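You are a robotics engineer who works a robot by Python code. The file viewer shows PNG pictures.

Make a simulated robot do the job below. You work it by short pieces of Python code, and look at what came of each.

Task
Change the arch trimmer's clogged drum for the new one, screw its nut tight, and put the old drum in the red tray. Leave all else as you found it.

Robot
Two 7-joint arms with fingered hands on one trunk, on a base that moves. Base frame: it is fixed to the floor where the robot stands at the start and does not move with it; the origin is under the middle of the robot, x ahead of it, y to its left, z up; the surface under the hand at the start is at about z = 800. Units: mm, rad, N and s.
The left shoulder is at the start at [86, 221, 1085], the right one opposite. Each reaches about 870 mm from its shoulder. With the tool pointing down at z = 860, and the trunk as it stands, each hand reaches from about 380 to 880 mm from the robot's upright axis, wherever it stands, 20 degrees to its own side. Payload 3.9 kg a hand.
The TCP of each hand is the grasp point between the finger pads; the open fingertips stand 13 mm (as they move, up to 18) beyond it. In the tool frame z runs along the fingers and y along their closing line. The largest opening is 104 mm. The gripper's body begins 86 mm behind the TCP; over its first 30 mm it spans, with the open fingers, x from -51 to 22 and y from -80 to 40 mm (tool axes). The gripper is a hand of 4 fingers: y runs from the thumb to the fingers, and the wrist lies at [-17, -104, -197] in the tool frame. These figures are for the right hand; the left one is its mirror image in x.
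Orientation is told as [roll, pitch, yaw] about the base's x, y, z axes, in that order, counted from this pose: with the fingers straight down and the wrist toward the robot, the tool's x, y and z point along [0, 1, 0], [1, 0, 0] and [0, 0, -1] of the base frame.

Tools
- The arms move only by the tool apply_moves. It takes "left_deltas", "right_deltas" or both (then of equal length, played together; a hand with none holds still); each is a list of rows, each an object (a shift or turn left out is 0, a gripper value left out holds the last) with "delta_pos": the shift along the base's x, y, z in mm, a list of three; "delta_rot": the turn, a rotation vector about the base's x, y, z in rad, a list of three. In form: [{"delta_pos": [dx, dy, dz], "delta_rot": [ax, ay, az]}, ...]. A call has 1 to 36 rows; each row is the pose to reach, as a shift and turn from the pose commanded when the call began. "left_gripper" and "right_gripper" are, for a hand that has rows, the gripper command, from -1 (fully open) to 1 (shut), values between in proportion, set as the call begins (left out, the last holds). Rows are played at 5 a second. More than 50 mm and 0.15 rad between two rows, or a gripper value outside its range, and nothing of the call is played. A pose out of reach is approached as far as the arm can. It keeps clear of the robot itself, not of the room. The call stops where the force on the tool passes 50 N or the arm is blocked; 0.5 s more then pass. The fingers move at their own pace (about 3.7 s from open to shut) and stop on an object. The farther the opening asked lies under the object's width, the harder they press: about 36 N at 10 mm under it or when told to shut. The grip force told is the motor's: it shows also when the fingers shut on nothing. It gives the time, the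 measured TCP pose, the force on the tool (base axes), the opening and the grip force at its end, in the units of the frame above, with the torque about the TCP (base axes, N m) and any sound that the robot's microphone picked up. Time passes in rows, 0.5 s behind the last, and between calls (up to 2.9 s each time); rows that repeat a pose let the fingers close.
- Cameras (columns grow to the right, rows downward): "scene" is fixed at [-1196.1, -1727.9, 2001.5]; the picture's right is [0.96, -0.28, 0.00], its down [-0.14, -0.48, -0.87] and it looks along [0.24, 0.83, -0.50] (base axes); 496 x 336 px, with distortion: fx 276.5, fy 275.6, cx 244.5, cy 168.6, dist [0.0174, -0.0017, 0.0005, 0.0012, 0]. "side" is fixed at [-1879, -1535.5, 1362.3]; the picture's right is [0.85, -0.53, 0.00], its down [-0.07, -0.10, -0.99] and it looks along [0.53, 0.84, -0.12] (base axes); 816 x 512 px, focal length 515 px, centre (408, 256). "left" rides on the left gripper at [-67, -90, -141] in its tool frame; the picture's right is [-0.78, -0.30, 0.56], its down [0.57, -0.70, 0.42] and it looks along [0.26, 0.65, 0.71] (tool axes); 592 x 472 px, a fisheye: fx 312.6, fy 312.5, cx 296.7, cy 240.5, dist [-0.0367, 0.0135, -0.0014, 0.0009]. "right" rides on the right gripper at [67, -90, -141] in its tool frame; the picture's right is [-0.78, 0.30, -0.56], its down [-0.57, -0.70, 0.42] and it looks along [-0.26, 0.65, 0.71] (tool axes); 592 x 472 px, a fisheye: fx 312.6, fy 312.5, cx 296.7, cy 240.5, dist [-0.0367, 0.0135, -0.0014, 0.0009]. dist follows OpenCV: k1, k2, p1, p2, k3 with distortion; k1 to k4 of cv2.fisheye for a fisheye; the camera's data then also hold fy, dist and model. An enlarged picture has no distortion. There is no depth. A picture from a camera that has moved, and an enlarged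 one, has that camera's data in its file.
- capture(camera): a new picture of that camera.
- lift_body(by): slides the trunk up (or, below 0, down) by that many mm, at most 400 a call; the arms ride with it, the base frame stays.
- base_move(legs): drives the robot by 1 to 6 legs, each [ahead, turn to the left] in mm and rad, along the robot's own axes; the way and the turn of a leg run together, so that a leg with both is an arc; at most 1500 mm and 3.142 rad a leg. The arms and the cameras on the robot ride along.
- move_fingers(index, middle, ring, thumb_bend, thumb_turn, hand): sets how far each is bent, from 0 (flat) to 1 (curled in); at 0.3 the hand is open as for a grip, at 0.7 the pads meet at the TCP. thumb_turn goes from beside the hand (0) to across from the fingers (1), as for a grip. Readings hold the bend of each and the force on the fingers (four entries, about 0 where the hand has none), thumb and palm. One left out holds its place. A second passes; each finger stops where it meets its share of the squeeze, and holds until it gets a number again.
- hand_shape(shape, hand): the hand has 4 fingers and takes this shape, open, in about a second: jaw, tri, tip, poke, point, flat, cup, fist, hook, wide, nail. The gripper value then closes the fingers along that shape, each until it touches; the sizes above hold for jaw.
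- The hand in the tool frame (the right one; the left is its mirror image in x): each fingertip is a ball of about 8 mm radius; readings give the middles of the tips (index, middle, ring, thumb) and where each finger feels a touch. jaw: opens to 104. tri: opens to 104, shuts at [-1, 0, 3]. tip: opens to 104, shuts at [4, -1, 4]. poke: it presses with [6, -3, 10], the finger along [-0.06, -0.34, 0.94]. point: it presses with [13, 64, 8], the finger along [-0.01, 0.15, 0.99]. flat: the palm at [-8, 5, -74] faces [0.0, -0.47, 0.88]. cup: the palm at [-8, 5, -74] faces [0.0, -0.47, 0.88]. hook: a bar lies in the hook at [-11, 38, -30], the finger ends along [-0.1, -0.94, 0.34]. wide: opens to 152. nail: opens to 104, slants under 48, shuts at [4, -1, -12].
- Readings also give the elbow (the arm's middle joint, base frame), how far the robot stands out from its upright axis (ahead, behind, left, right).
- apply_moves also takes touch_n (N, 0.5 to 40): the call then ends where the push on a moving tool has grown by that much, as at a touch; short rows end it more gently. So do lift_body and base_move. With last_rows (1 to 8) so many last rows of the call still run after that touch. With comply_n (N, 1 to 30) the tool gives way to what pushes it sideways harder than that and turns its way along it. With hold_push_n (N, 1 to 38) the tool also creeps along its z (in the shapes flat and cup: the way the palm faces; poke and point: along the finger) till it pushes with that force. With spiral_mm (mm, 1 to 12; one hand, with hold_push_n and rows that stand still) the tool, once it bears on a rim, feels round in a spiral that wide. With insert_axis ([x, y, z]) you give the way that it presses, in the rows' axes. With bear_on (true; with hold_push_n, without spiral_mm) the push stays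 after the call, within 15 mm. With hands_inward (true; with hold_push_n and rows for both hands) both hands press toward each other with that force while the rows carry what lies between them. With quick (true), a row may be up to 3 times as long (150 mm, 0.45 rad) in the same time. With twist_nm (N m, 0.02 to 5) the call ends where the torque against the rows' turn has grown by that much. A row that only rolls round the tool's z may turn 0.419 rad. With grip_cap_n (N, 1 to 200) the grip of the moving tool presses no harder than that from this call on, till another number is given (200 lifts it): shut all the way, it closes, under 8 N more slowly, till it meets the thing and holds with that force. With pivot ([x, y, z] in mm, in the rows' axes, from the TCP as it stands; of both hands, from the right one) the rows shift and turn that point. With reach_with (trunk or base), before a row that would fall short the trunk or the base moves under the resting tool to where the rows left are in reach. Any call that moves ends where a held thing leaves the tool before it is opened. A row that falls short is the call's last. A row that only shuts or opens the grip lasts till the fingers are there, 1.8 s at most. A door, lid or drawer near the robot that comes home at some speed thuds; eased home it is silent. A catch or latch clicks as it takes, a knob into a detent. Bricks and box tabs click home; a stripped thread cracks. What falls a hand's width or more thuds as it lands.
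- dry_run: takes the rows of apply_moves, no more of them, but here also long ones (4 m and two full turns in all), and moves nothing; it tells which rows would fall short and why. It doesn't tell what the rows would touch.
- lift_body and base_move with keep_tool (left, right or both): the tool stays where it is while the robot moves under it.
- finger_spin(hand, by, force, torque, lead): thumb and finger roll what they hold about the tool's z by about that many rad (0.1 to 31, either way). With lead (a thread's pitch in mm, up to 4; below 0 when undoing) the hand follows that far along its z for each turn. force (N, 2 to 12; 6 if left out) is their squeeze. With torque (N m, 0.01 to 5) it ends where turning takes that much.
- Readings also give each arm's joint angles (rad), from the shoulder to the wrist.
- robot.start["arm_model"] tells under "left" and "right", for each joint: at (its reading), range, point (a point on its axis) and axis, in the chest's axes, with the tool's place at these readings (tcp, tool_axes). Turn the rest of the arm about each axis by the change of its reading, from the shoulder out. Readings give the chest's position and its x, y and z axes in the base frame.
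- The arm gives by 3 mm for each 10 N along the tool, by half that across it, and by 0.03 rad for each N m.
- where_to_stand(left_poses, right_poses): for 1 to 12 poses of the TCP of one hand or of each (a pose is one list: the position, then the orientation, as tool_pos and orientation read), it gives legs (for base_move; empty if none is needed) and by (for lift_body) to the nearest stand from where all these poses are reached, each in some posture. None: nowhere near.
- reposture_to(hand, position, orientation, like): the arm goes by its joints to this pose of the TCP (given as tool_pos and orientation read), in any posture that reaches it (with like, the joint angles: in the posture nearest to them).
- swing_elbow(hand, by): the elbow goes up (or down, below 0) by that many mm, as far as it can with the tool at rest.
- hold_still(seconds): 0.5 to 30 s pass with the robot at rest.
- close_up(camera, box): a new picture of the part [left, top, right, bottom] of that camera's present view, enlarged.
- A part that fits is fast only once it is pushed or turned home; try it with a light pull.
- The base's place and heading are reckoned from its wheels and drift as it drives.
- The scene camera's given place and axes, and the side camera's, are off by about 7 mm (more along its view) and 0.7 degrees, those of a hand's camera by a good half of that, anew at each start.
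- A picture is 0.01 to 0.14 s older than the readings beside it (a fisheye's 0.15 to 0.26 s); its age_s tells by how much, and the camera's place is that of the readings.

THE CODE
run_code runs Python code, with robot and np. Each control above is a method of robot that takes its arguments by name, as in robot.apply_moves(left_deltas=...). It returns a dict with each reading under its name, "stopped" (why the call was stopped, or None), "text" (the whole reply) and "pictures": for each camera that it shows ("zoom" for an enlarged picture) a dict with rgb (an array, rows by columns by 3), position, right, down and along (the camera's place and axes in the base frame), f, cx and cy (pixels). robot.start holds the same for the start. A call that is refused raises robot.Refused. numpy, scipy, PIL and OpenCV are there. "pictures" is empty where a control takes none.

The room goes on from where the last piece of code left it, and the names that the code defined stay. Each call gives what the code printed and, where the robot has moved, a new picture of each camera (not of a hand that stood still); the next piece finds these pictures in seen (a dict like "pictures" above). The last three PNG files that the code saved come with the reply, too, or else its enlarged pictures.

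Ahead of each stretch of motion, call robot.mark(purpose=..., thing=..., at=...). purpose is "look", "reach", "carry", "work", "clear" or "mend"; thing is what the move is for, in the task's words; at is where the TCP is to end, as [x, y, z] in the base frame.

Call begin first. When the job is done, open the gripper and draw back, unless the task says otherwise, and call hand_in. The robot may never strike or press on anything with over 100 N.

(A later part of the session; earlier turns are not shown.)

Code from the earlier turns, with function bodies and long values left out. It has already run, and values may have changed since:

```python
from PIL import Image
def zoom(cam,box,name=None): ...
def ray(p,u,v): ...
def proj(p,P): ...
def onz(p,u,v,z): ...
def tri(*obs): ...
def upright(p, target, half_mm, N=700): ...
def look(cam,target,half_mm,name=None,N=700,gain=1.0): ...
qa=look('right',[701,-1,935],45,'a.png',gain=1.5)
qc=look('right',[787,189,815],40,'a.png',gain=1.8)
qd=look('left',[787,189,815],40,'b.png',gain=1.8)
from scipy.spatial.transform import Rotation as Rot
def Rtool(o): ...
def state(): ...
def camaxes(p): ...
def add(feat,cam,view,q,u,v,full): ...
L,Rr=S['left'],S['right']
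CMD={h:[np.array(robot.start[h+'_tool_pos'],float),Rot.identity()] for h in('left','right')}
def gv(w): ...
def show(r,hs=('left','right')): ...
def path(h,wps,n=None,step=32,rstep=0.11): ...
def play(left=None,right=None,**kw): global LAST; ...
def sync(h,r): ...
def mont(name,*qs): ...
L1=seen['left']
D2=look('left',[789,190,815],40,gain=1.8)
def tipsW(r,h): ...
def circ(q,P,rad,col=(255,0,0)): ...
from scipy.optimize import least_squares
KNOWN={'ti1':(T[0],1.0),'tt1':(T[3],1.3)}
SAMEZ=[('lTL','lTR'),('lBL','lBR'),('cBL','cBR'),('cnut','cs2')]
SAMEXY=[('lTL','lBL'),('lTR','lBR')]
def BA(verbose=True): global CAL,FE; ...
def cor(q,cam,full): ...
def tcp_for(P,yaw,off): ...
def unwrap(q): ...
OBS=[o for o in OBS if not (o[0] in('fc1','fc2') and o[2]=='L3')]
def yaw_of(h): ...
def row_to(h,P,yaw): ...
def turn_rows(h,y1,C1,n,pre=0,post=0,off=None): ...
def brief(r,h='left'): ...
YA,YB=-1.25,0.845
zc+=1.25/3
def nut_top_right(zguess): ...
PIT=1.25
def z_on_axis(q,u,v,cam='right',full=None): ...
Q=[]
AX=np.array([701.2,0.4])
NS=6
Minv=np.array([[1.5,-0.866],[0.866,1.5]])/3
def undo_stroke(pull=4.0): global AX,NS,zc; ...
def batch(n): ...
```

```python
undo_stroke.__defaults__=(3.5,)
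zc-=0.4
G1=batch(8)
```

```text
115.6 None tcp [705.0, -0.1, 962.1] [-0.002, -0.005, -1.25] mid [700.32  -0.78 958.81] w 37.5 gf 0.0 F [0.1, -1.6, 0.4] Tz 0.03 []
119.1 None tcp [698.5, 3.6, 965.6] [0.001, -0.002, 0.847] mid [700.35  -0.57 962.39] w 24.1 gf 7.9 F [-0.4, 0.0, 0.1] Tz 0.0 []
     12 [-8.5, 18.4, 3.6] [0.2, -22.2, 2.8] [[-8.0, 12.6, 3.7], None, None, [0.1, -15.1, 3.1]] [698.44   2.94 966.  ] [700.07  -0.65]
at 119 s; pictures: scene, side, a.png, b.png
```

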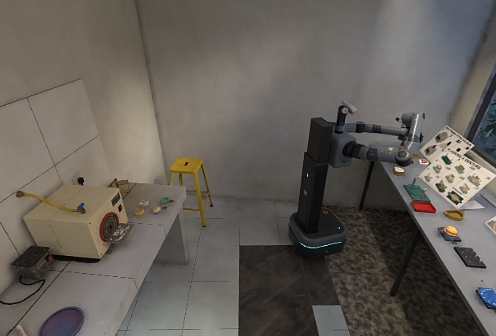

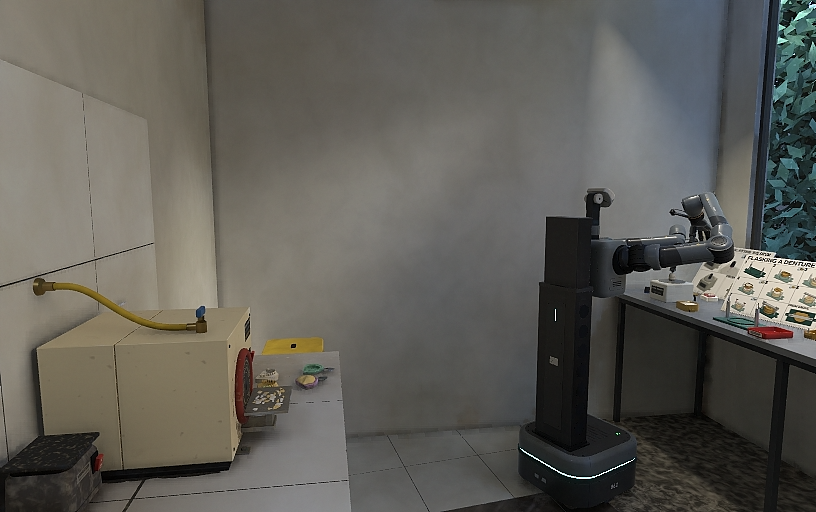

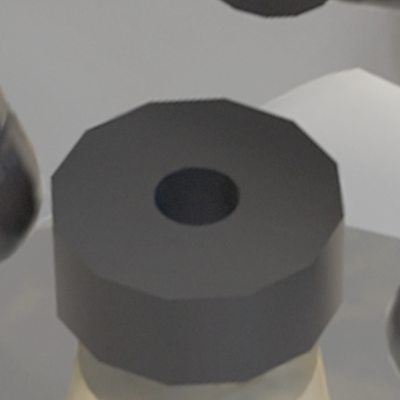

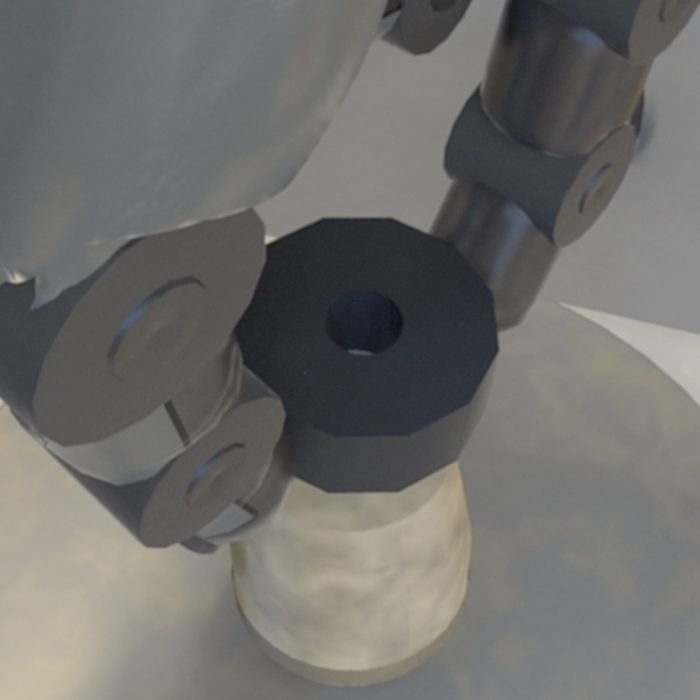

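```python
robot.mark(purpose='carry',thing='nut',at=[700,225,815])
r=play(left=[dict(delta_pos=[0,0,d]) for d in (4,9,14,19,24)],touch_n=6);brief(r)
G1=look('left',[*AX,970],45,gain=1.6);G2=zoom('side',[660,255,688,283]);Image.fromarray(G1['rgb']).save('a.png');Image.fromarray(G2['rgb']).save('b.png')
sync('right',r)
for yd in (0.0,0.3,0.6):
  for yt in (-0.9,-0.5,0,0.4):
    rows=[row_to('right',p,y) for p,y in [([690,-20,1010],yd),([701,0,926],yd),([701,0,1000],yd),([480,-400,1020],(yd+yt)/2),([415,-596,980],yt),([415,-596,820],yt)]]
    print(yd,yt,robot.dry_run(right_deltas=rows)['text'].split('\n')[0][:170])
```

```text
120.4 None tcp [698.3, 2.8, 988.9] [0.003, 0.0, 0.847] mid [700.14  -1.37 985.69] w 24.1 gf 8.6 F [0.1, 0.8, -1.2] Tz 0.0 []
0.0 -0.9 right hand would fall short: row 1, 2, 3, 4 (row 1: the arm would meet the other arm; short by 182.0 mm and 0.0 rad; another posture of the arm reaches the last pose; wit
0.0 -0.5 right hand would fall short: row 1, 2, 3, 4 (row 1: the arm would meet the other arm; short by 182.0 mm and 0.0 rad; another posture of the arm reaches the last pose; wit
0.0 0 right hand would fall short: row 1, 2, 3, 4, 5, 6 (row 1: the arm would meet the other arm; short by 182.0 mm and 0.0 rad; another posture of the arm reaches the last pos
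0.0 0.4 right hand would fall short: row 1, 2, 3, 4, 5, 6 (row 1: the arm would meet the other arm; short by 182.0 mm and 0.0 rad; another posture of the arm reaches the last pos
0.3 -0.9 right hand would fall short: row 1, 2, 3, 4 (row 1: the arm would meet the other arm; short by 185.0 mm and 0.192 rad; another posture of the arm reaches the last pose; w
0.3 -0.5 right hand would fall short: row 1, 2, 3, 4 (row 1: the arm would meet the other arm; short by 185.0 mm and 0.192 rad; another posture of the arm reaches the last pose; w
0.3 0 right hand would fall short: row 1, 2, 3, 4, 5, 6 (row 1: the arm would meet the other arm; short by 185.0 mm and 0.192 rad; another posture of the arm reaches the last p
0.3 0.4 right hand would fall short: row 1, 2, 3, 4, 5, 6 (row 1: the arm would meet the other arm; short by 185.0 mm and 0.192 rad; another posture of the arm reaches the last p
0.6 -0.9 right hand would fall short: row 1, 2, 3, 4 (row 1: the arm would meet the other arm; short by 190.0 mm and 0.401 rad; another posture of the arm reaches the last pose; w
0.6 -0.5 right hand would fall short: row 1, 2, 3, 4, 5 (row 1: the arm would meet the other arm; short by 190.0 mm and 0.401 rad; another posture of the arm reaches the last pose
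0.6 0 right hand would fall short: row 1, 2, 3, 4, 5, 6 (row 1: the arm would meet the other arm; short by 190.0 mm and 0.401 rad; another posture of the arm reaches the last p
0.6 0.4 right hand would fall short: row 1, 2, 3, 4, 5, 6 (row 1: the arm would meet the other arm; short by 190.0 mm and 0.401 rad; another posture of the arm reaches the last p
at 120 s; pictures: scene, left, side, a.png, b.png
```

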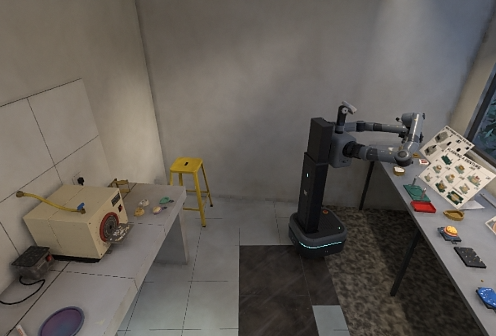

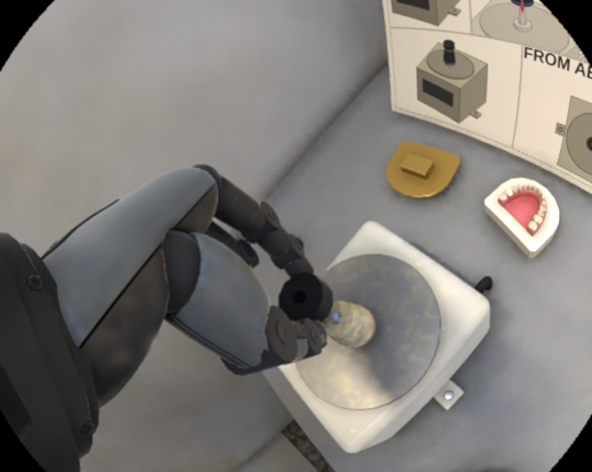

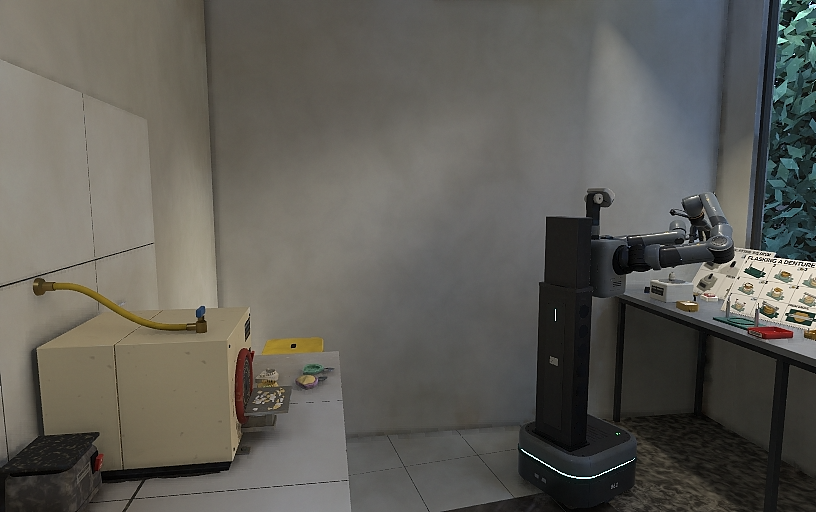

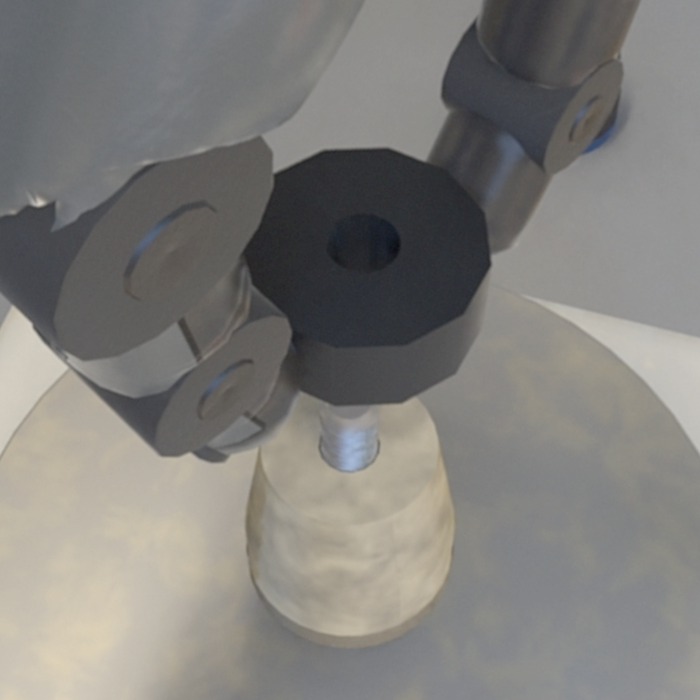

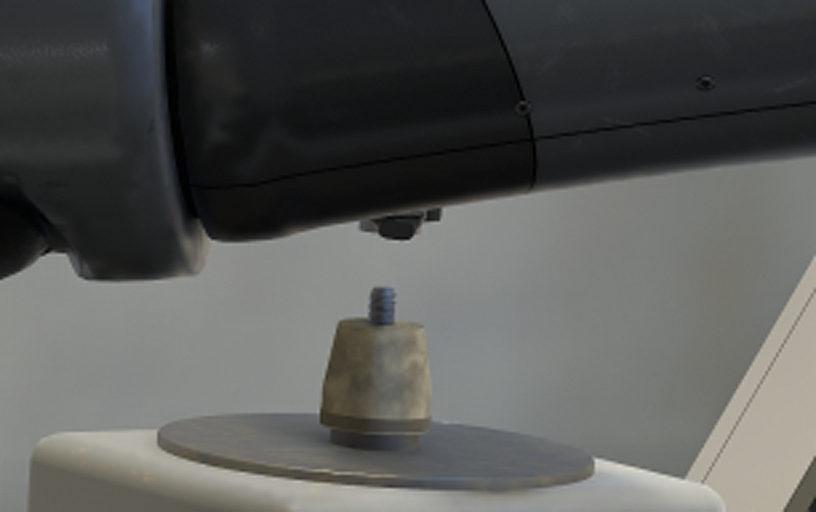

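```python
NUTP=np.array([700,225.]);YN=-0.2
for yd in (0.0,0.3,0.6):
  for yt in (-1.1,-0.8,-0.4):
    rows=[row_to('right',p,y) for p,y in [([540,-222,1110],0),([690,-20,1010],yd),([701,0,926],yd),([701,0,1000],yd),([480,-400,1020],(yd+yt)/2),([415,-596,980],yt),([415,-596,820],yt)]]
    lr=[row_to('left',p,y) for p,y in [([700,200,980],0)]+[([*NUTP,830],YN)]*6]
    print(yd,yt,robot.dry_run(right_deltas=rows,left_deltas=lr)['text'].split('\n')[0][:170])
for q,c,f,uv in((qd,'left',L,(372,358)),(qc,'right',Rr,(317,323)),(D2,'left',L1,(275,359))):
    qq=cor(q,c,f);c0={id(qd):(340,265),id(qc):(357,253),id(D2):(308,276)}[id(q)]
    d=onz(qq,*uv,833)-onz(qq,*c0,833);print('seam',np.degrees(np.arctan2(d[1],d[0]))%360,np.hypot(*d[:2]))
```

```text
0.0 -1.1 every row is in reach
0.0 -0.8 every row is in reach
0.0 -0.4 right hand would fall short: row 6, 7 (row 6: joint 7 at its end (1 is at the shoulder); short by 12.0 mm and 0.0 rad; another posture of the arm reaches the last pose; w
0.3 -1.1 every row is in reach
0.3 -0.8 every row is in reach
0.3 -0.4 right hand would fall short: row 6, 7 (row 6: joint 7 at its end (1 is at the shoulder); short by 26.0 mm and 0.035 rad; another posture of the arm reaches the last pose;
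0.6 -1.1 right hand would fall short: row 2, 3, 4 (row 2: joint 7 at its end (1 is at the shoulder); short by 28.0 mm and 0.07 rad; another posture of the arm reaches the last pos
0.6 -0.8 right hand would fall short: row 2, 3, 4 (row 2: joint 7 at its end (1 is at the shoulder); short by 28.0 mm and 0.07 rad; another posture of the arm reaches the last pos
0.6 -0.4 right hand would fall short: row 2, 3, 4, 5, 6, 7 (row 2: joint 7 at its end (1 is at the shoulder); short by 28.0 mm and 0.07 rad; another posture of the arm reaches the
seam 200.31315181800485 13.144620382613
seam 203.65875133688002 12.640461677302268
seam 210.20133699124543 12.497449256744574
at 120 s; pictures: scene, side
```

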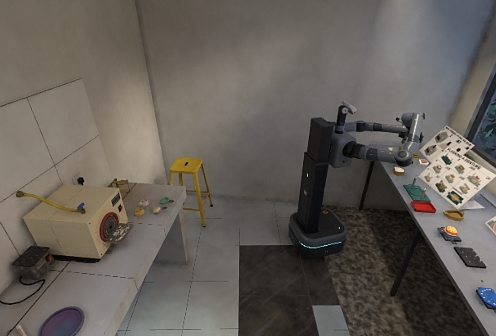

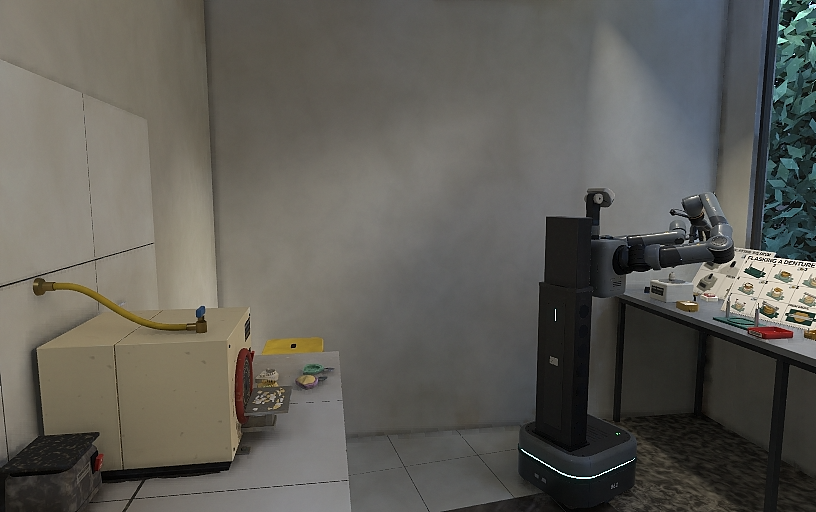

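```python
YR=0.1
robot.mark(purpose='reach',thing='old drum',at=[701,0,932])
r=robot.hand_shape(shape='tri',hand='right')
robot.mark(purpose='carry',thing='nut',at=[700,225,816])
lr=path('left',[([699,135,980],0.2),([700,216,895],-0.16),([*NUTP,828],YN)],n=16)
rr=path('right',[([640,-85,1055],0.05),([700.5,-0.5,985],YR)],n=14)
Z=dict(delta_pos=[0,0,0],delta_rot=[0,0,0])
rr=[Z]*3+rr;lr=lr+[lr[-1]]
d=robot.dry_run(left_deltas=lr,right_deltas=rr)['text'];print(d)
if d.startswith('every'):
    r=play(left=lr,right=rr,right_gripper=gv(56));show(r)
    G1=look('left',[*NUTP,820],45,gain=1.6);G2=look('right',[701,0,940],40,gain=1.4);mont('a.png',G1,G2)
```

```text
every row is in reach
left fingertips at the last pose, as now bent (base frame): [[716.0, 214.0, 824.0], [700.0, 237.0, 885.0], [702.0, 256.0, 893.0], [678.0, 230.0, 825.0]]
right fingertips at the last pose, as now bent (base frame): [[758.0, 17.0, 982.0], [761.0, -5.0, 981.0], [697.0, -31.0, 1036.0], [641.0, -6.0, 984.0]]
t 125.2 stopped None
left
  tool_pos=[699.0, 226.2, 827.6]
  orientation=[-0.002, -0.002, -0.199]
  force=[-0.8, 0.7, -0.4]
  wrist_torque=[0.0, -0.01, 0.03]
  grip_width=24.1
  finger_force=8.3
  fingertips=[[-8.5, 18.4, 3.6], [11.0, -2.3, -56.5], [30.0, -3.2, -64.7], [0.2, -22.2, 2.8]]
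  finger forces=[6.5, 0.1, 0.1, 0.0, 6.5, 0.1]
  joint angles=[0.918, 1.002, -0.913, 1.602, 0.962, -1.014, 0.616]
  elbow=[283.1, 418.3, 1010.4]
right
  tool_pos=[702.2, -0.1, 986.9]
  orientation=[-0.002, 0.0, 0.099]
  force=[-0.5, -0.6, 0.4]
  wrist_torque=[0.02, 0.01, 0.0]
  grip_width=55.4
  finger_force=0.0
  fingertips=[[9.9, 35.9, 4.2], [-10.7, 35.5, 4.1], [-30.3, -6.7, -54.0], [0.2, -36.8, 2.7]]
  finger forces=[0.1, 0.0, 0.0, 0.1, 0.0, 0.0]
  joint angles=[1.478, 0.579, -0.895, 1.079, -2.138, 1.365, -2.508]
  elbow=[375.1, -276.7, 1104.1]
> left_touch: [[-7.8, 12.9, 3.5], -, -, [0.8, -15.1, 2.9]]
> left joints allow a turn about the tool's z of: [1.396, -2.094]
> right joints allow a turn about the tool's z of: [1.047, -0.349]
at 125 s; pictures: scene, right, left, side, a.png
```

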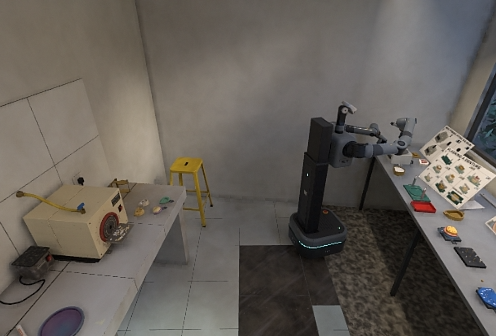

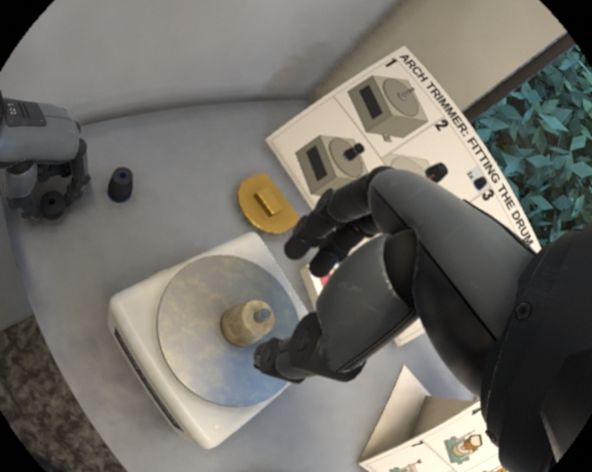

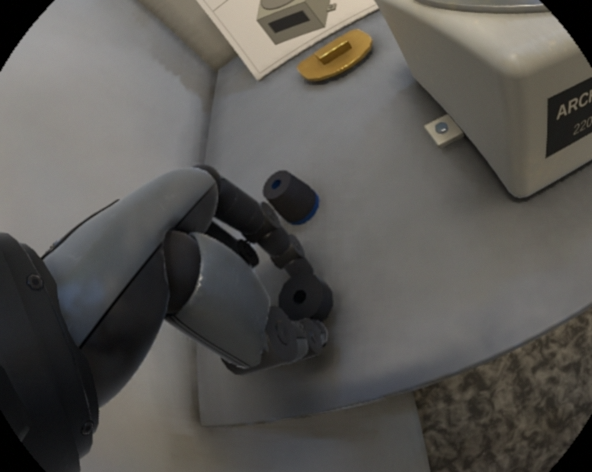

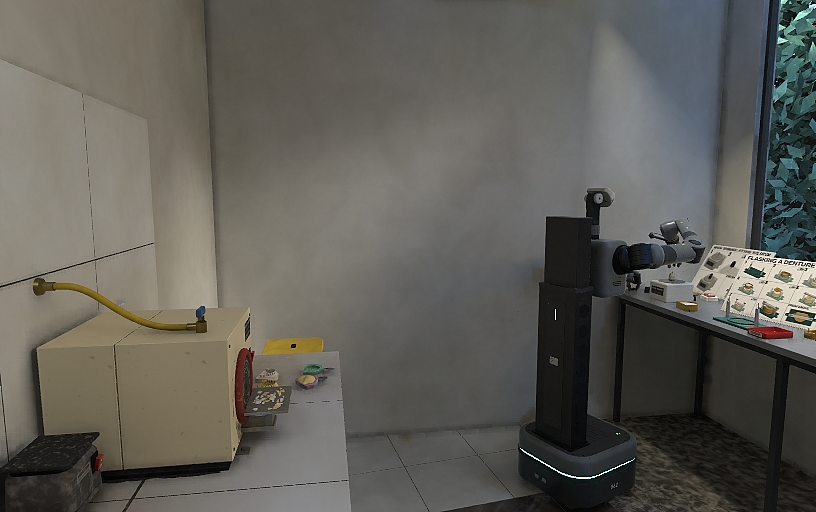

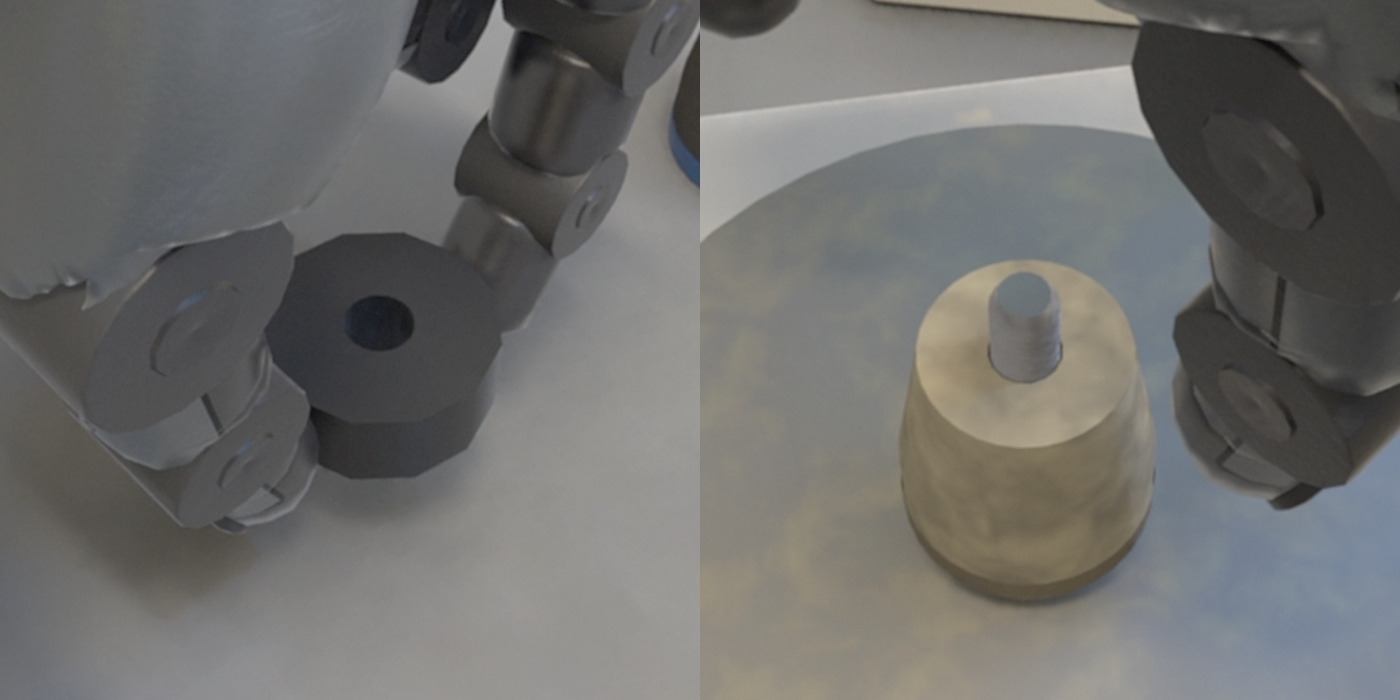

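```python
L5,R1=seen['left'],seen['right'];GS=G2
fl=('drum','cBL','cbox','cscrew','lTL','lBL');fr=('drum','cBL','cbox','cscrew')
HL=[look('left',FE[f],20,N=400,gain=1.6) for f in fl];HR=[look('right',FE[f],20,N=400,gain=1.6) for f in fr]
mont('a.png',*HL[:4]);mont('b.png',*HL[4:]);mont('c.png',*HR)
```

```text
at 125 s; pictures: a.png, b.png, c.png
```

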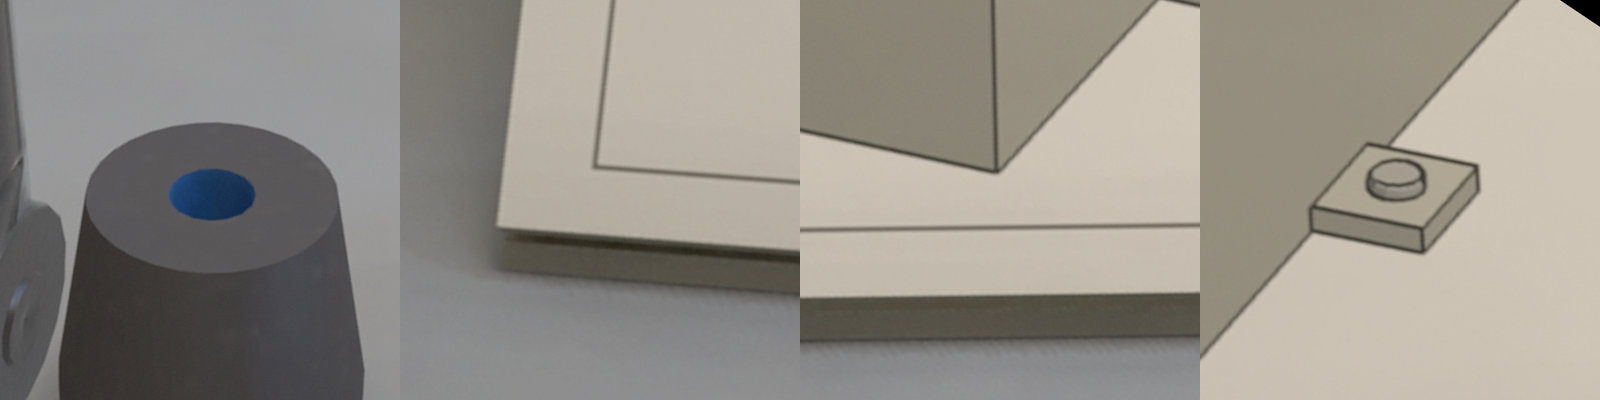

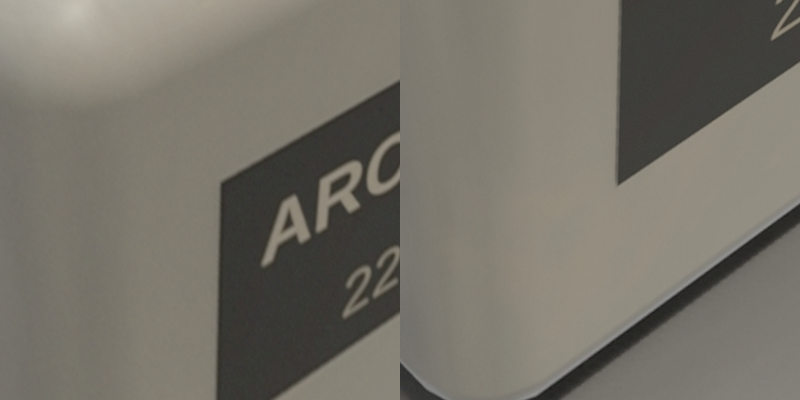

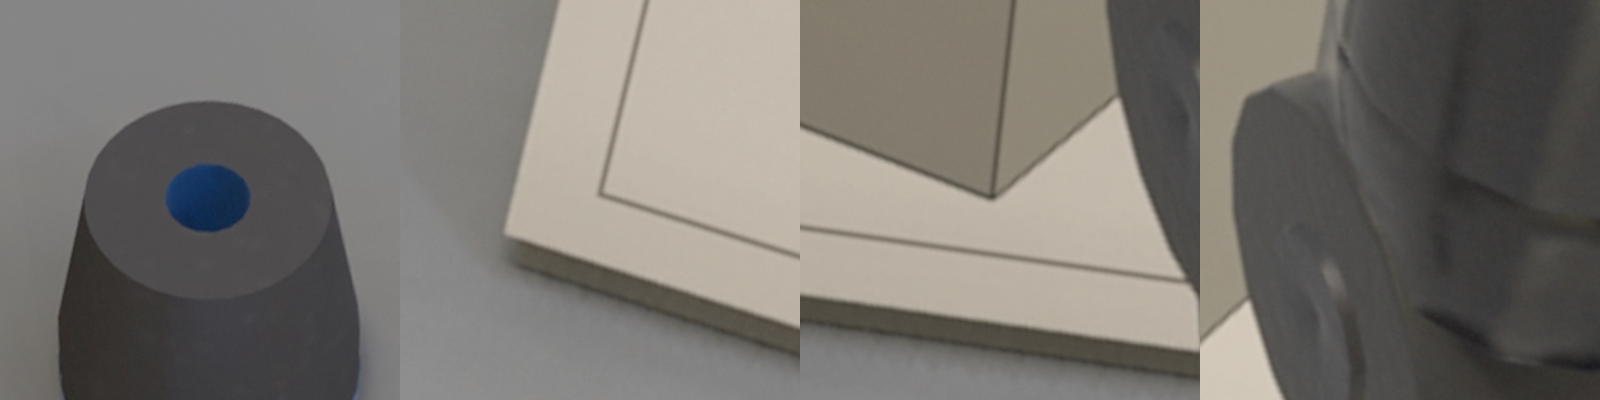

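```python
for f,q,uv in zip(fl,HL,[(212.5,194),(195,167),(197,173),(196,175.5),(220.5,183),(217.5,186)]): add(f,'left','L5',q,*uv,L5)
for f,q,uv in zip(fr[:3],HR,[(208,198),(200.5,194),(192,198.5)]): add(f,'right','R1',q,*uv,R1)
add('spin','right','R1',GS,324,293.5,R1);add('od','right','R1',GS,325.5,351,R1)
KNOWN['spin']=(np.array([701,0,954.5]),100);KNOWN['od']=(np.array([701,0,943.5]),100)
SAMEXY+= [('nut','spin'),('nut','od')]
DZ=[('nut','od',16.0),('nut2','nut',0.6)]
def BA(verbose=True):
    global CAL,FE,VW
    feats=sorted({o[0] for o in OBS});views=sorted({o[2] for o in OBS})
    X0=[]
    for f in feats:
        A=np.zeros((3,3));b=np.zeros(3)
        for o in OBS:
            if o[0]==f: M=np.eye(3)-np.outer(o[4],o[4]);A+=M;b+=M@o[3]
        X0.append(KNOWN[f][0] if f in KNOWN else np.linalg.lstsq(A,b,rcond=None)[0])
    nv=len(views)
    def un(x): return dict(left=x[:6],right=x[6:12]),dict(zip(views,x[12:12+6*nv].reshape(-1,6))),dict(zip(feats,x[12+6*nv:].reshape(-1,3)))
    TC=dict(left=np.array([0,34.4,176.]),right=np.array([0,34.4,176.]))
    def res(x,det=False):
        c,v,X=un(x);out=[];dd=[]
        for f,cam,view,o,d,A in OBS:
            e=c[cam]+v[view];o2=o+A@(e[:3]-np.cross(v[view][3:]/1000,TC[cam]));d2=d+np.cross(A@e[3:]/1000,d)
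            w=X[f]-o2;D=np.linalg.norm(w);s=np.hypot(0.0004*D,0.4 if f[0]=='t' else 0.05)
            rr=np.cross(d2,w);out+=list(rr/s);dd.append((f,view,round(float(np.linalg.norm(rr)),2)))
        for k in c: out+=list(c[k][:3]/2.5)+list(c[k][3:]/5)
        for k in v: out+=list(v[k][:3]/0.5)+list(v[k][3:]/1.5)
        for k,(P,s) in KNOWN.items(): out+=list((X[k]-P)/s)
        for a,b in SAMEZ: out.append((X[a][2]-X[b][2])/0.1)
        for a,b,dz in DZ: out.append((X[a][2]-X[b][2]-dz)/0.3)
        for a,b in SAMEXY: out+=list((X[a][:2]-X[b][:2])/0.1)
        return dd if det else np.array(out)
    s=least_squares(res,np.r_[np.zeros(12+6*nv),np.ravel(X0)])
    sd=np.sqrt(np.diag(np.linalg.inv(s.jac.T@s.jac)))
    CAL,VW,FE=un(s.x);cs,_,fs=un(sd)
    if verbose:
        print('cost',s.cost);print(CAL);print(VW)
        for f in ('nut','spin','od','drum'): print(f,FE[f],fs[f])
        print([d for d in res(s.x,True) if d[2]>0.3])
BA()
robot.mark(purpose='carry',thing='nut',at=[700,225,815])
r=play(left=[dict(delta_pos=[0,0,-d]) for d in (4,7.5,10,11.5,12.7,13.9,15.1,16.3,17.5)],touch_n=2.0);brief(r);print(r['text'][:300])
G1=look('left',[*NUTP,810],45,gain=1.6);G2=look('right',[*NUTP,810],40,gain=1.8);mont('a.png',G1,G2)
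```

```text
cost 19.813939342191144
{'left': array([-2.01,  0.62,  2.51, -1.44,  8.81,  3.1 ]), 'right': array([ 3.83,  0.16, -2.83, -1.25, -6.14, -4.51])}
{'L0': array([ 0.24, -0.02, -0.07, -0.11,  0.16, -0.69]), 'L1': array([ 0.28,  0.37,  0.28, -0.24, -0.82,  0.98]), 'L2': array([-0.08, -0.17,  0.04, -0.01,  0.  , -0.01]), 'L3': array([-0.33, -0.13, -0.07, -0.69,  1.09,  0.31]), 'L5': array([-0.19, -0.02, -0.07,  0.92,  0.49, -0.34]), 'R0': array([-0.05,  0.21, -0.12,  1.37,  0.06, -0.5 ]), 'R1': array([ 0.21, -0.21,  0.01, -1.44, -0.85,  0.15])}
nut [701.52   0.47 959.3 ] [0.53 0.49 0.96]
spin [701.53   0.48 955.28] [0.54 0.5  1.03]
od [701.48   0.46 943.13] [0.54 0.5  0.99]
drum [782.68 189.07 831.84] [0.67 0.59 1.04]
[('cBL', 'R0', 0.42)]
127.6 stopped in row 9 (left hand): the force on the tool changed by as much as was asked; the commanded pose now lies on the row's line, as far along as the tool got tcp [700.3, 225.1, 813.0] [-0.002, -0.002, -0.198] mid [697.63 221.4  809.8 ] w 24.1 gf 8.3 F [-0.2, 0.1, 0.6] Tz -0.02 []
time: 127.6
left_tool_pos: [700.3, 225.1, 813.0]
left_orientation: [-0.002, -0.002, -0.198]
left_force: [-0.2, 0.1, 0.6]
left_wrist_torque: [0.03, 0.0, -0.02]
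left_grip_width: 24.1
left_finger_force: 8.3
left_shape: tip
left_bend: [0.62, 1.0, 1.0, 0.6, 1.0]
left_finger forces: [6.6, 0.1, 0.0, 0.0, 6
at 128 s; pictures: scene, left, side, a.png
```

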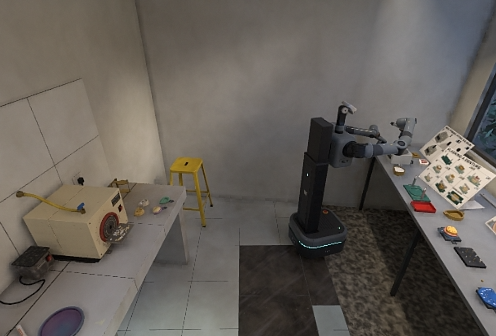

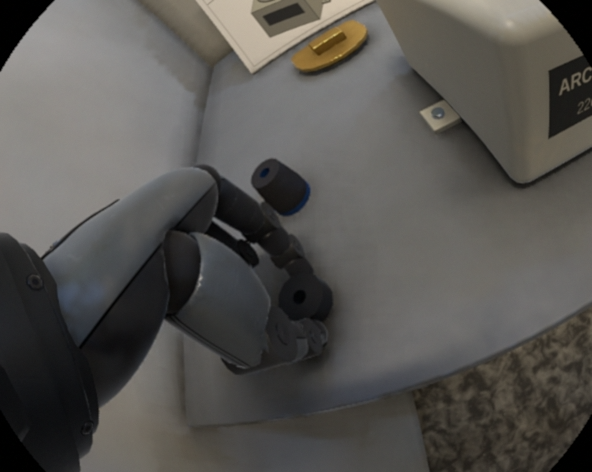

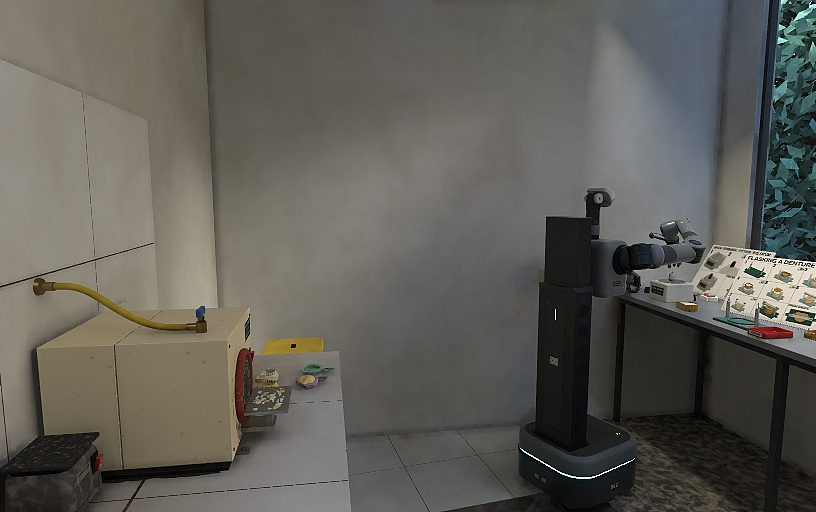

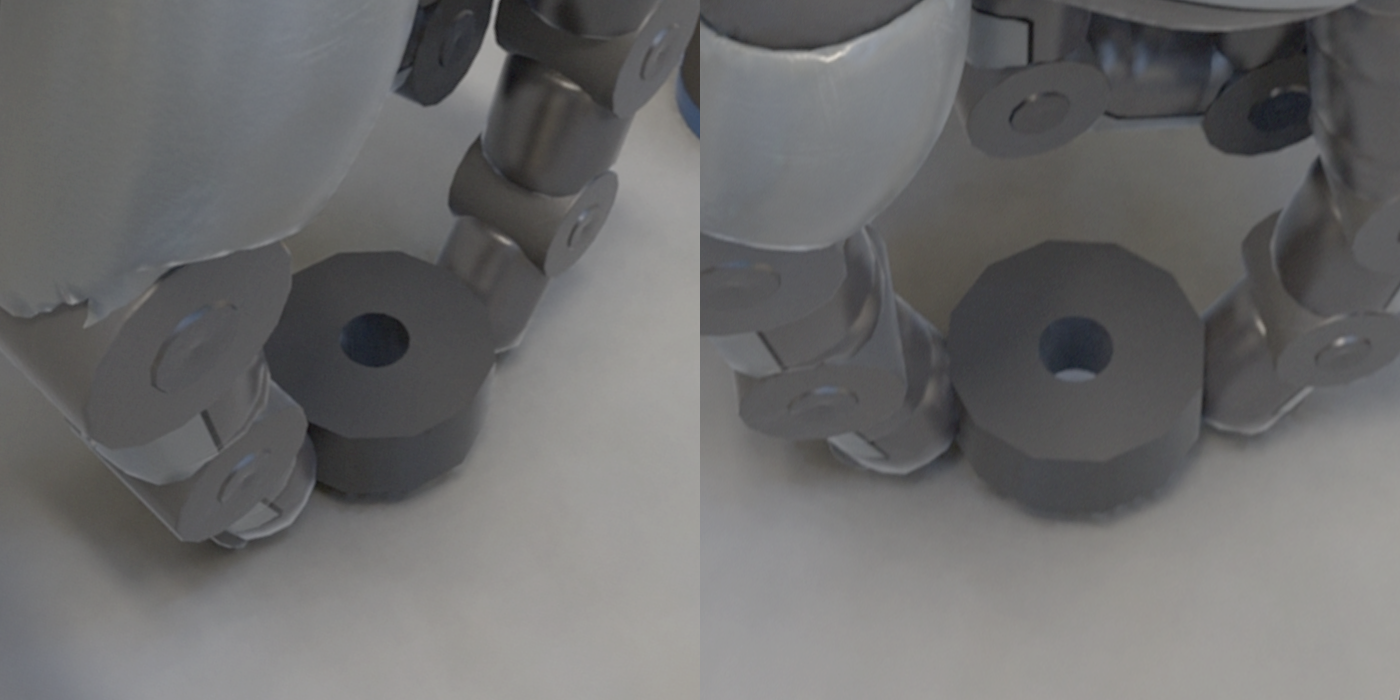

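```python
print(tri((cor(G1,'left',seen['left']),375,340),(cor(G2,'right',R1),376,348)))
SP=np.array([701.3,0.3]);ND=FE['drum'][:2].copy();YD=-0.3
CMD['right']=[np.array([702.0,-0.2,986.5]),Rot.from_euler('z',YR)]
CMD['left']=[np.array([700,225.2,813.0]),Rot.from_euler('z',YN)]
OT_R=np.array([-0.4,0.4,3.7]);OT_L=np.array([0.4,0.2,3.7])
robot.mark(purpose='clear',thing='nut',at=[*ND,862])
lr=[Z]*3+path('left',[([700,225,838],YN),([735,210,862],-0.25),([*ND,862],YD)],n=8)
rr=path('right',[(tcp_for([*SP,926],YR,OT_R),YR)],n=11)
r=play(left=lr,right=rr,left_gripper=gv(48),right_gripper=gv(46));show(r)
G1=look('left',[*NUTP,810],45,gain=1.6);G2=look('right',[*SP,930],45,gain=1.4);G3=look('right',[*NUTP,810],40,gain=1.8);mont('a.png',G1,G3);mont('b.png',G2)
```

```text
(array([699.29, 221.74, 814.79]), [0.33, 0.33])
t 130.2 stopped None
left
  tool_pos=[782.3, 188.0, 862.1]
  orientation=[-0.002, 0.002, -0.301]
  force=[0.1, -0.1, 0.7]
  wrist_torque=[0.04, 0.03, -0.03]
  grip_width=48.1
  finger_force=0.0
  fingertips=[[-10.1, 30.3, 4.3], [10.4, -4.1, -45.9], [29.3, -6.5, -53.3], [-0.3, -33.6, 2.9]]
  finger forces=[0.1, 0.0, 0.0, 0.1, 0.1, 0.0]
  joint angles=[1.185, 0.707, -0.934, 1.084, 1.121, -1.019, 0.279]
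  elbow=[348.6, 333.0, 1033.0]
right
  tool_pos=[700.6, 1.3, 929.0]
  orientation=[0.0, -0.001, 0.099]
  force=[-0.4, -0.6, -0.1]
  wrist_torque=[0.01, 0.0, 0.0]
  grip_width=44.3
  finger_force=0.1
  fingertips=[[10.0, 29.7, 3.3], [-10.6, 31.7, 4.3], [-30.3, -6.7, -54.0], [0.2, -32.5, 2.6]]
  finger forces=[0.1, 0.0, 0.1, 0.0, 0.1, 0.1]
  joint angles=[1.396, 0.581, -0.944, 1.122, -2.173, 1.285, -2.459]
  elbow=[374.3, -282.8, 1075.5]
> left joints allow a turn about the tool's z of: [0.524, -1.396]
> right joints allow a turn about the tool's z of: [1.222, -0.349]
at 130 s; pictures: scene, right, left, side, a.png, b.png
```

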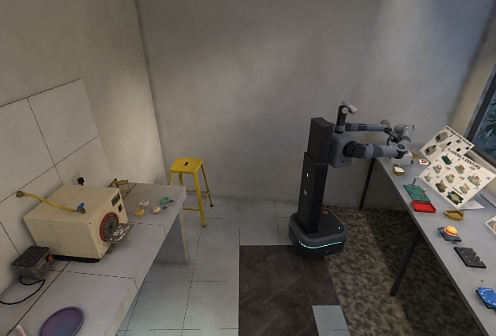

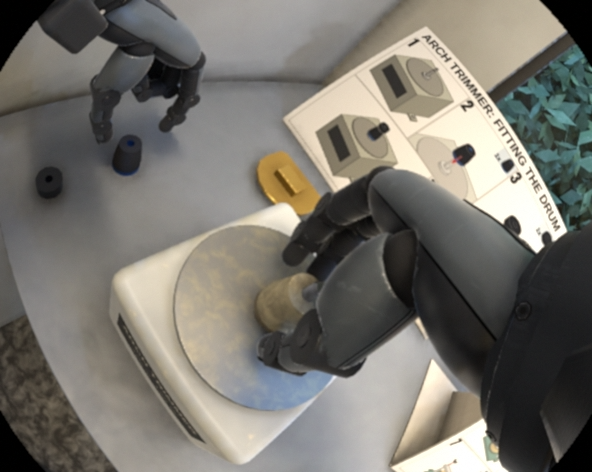

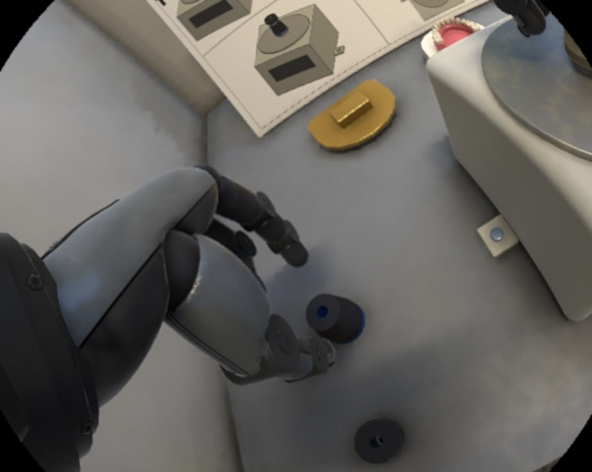

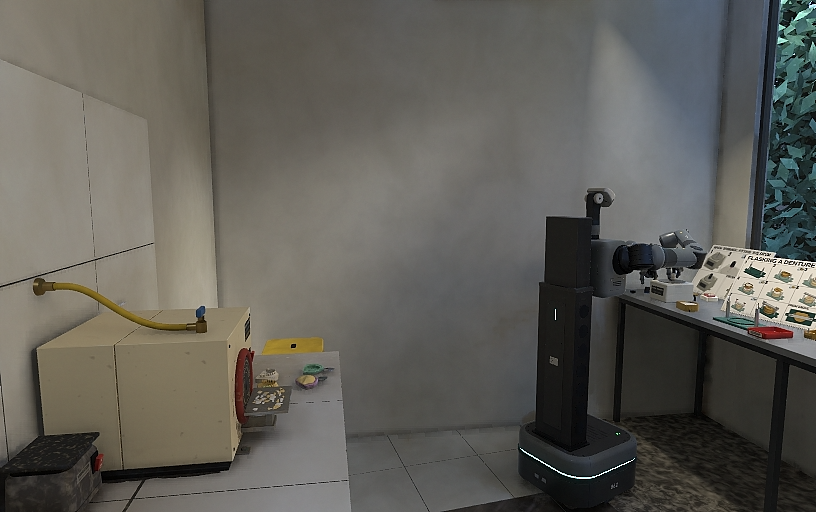

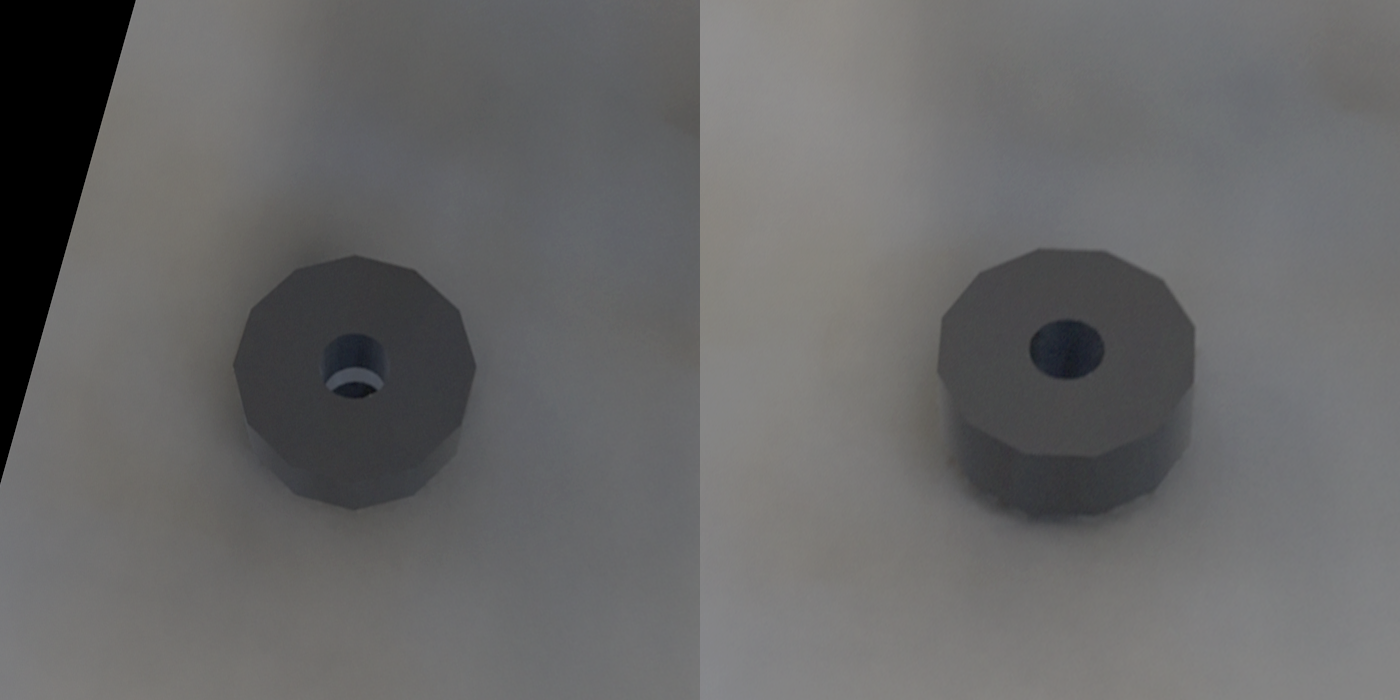

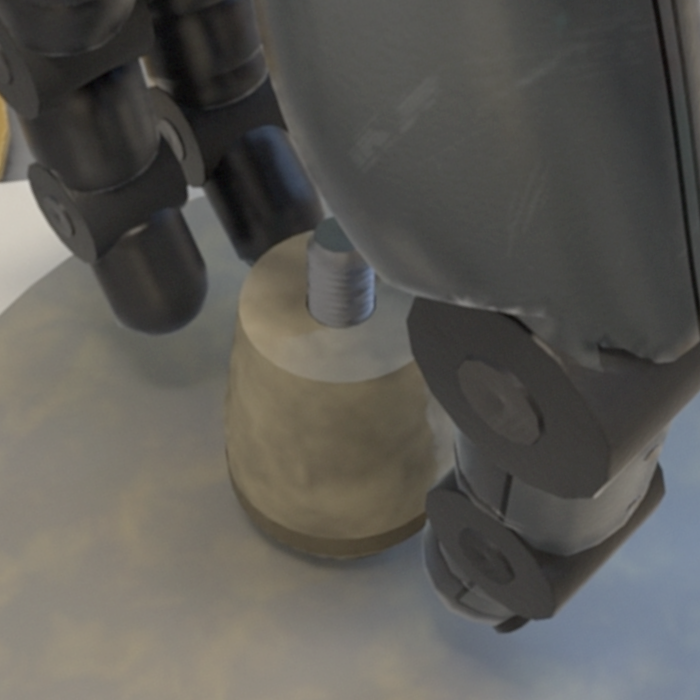

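```python
L6,R2=seen['left'],seen['right']
NUTB,e=tri((cor(G1,'left',L6),354.5,365),(cor(G3,'right',R2),367,349.5));print(NUTB,e)
add('nutb','left','L6',G1,354.5,365,L6);add('nutb','right','R2',G3,367,349.5,R2);add('od','right','R2',G2,341,301.5,R2)
K1=look('left',FE['drum'],20,N=400,gain=1.6);K2=look('right',FE['drum'],20,N=400,gain=1.6)
robot.mark(purpose='reach',thing='old drum',at=CMD['right'][0].tolist())
r=play(right=[Z]*2,right_gripper=gv(16),grip_cap_n=12);brief(r,'right');print(r['right_fingertips'],r['right_finger forces'],r.get('right_touch'))
if r['right_finger forces'][4]>3 and np.linalg.norm(r['right_force'])<8:
    robot.mark(purpose='carry',thing='old drum',at=[415,-596,825])
    r=play(right=[dict(delta_pos=[0,0,d]) for d in (3,8,14,21,29,38,47,56,63,67)],touch_n=12);brief(r,'right');print(r['right_fingertips'],r['right_finger forces'],r.get('right_touch'))
G2=look('right',[*SP,950],55,gain=1.4);mont('a.png',G2);mont('b.png',K1,K2);zoom('side',[655,250,693,288],'c.png');
```

```text
[700.82 224.7  809.14] [0.61, 0.61]
131.5 None tcp [700.4, 1.5, 929.4] [0.0, -0.001, 0.099] mid [699.26   5.41 925.55] w 22.3 gf 9.3 F [-0.81, -0.19, 0.54] Tz -0.01 []
[[7.7, 19.0, 4.7], [-10.6, 19.9, 3.0], [-29.9, -7.6, -59.0], [0.3, -20.5, 3.0]] [3.1, 2.7, 0.0, 0.1, 7.9, 0.1] [[4.5, 15.4, 4.7], [-8.4, 14.4, 4.5], None, [-0.5, -14.5, 4.7]]
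134.7 None tcp [702.3, 0.5, 996.1] [-0.002, -0.002, 0.098] mid [702.08   4.39 992.04] w 22.2 gf 12.3 F [0.1, 0.5, -0.9] Tz -0.01 []
[[7.7, 19.0, 4.7], [-10.3, 18.6, 4.7], [-30.5, -5.5, -62.6], [0.1, -18.7, 3.4]] [5.6, 5.9, 0.0, 0.1, 11.5, 0.0] [[4.5, 14.2, 4.8], [-7.8, 13.7, 4.1], None, [-1.1, -14.5, 4.1]]
at 135 s; pictures: scene, right, side, a.png, b.png, c.png
```

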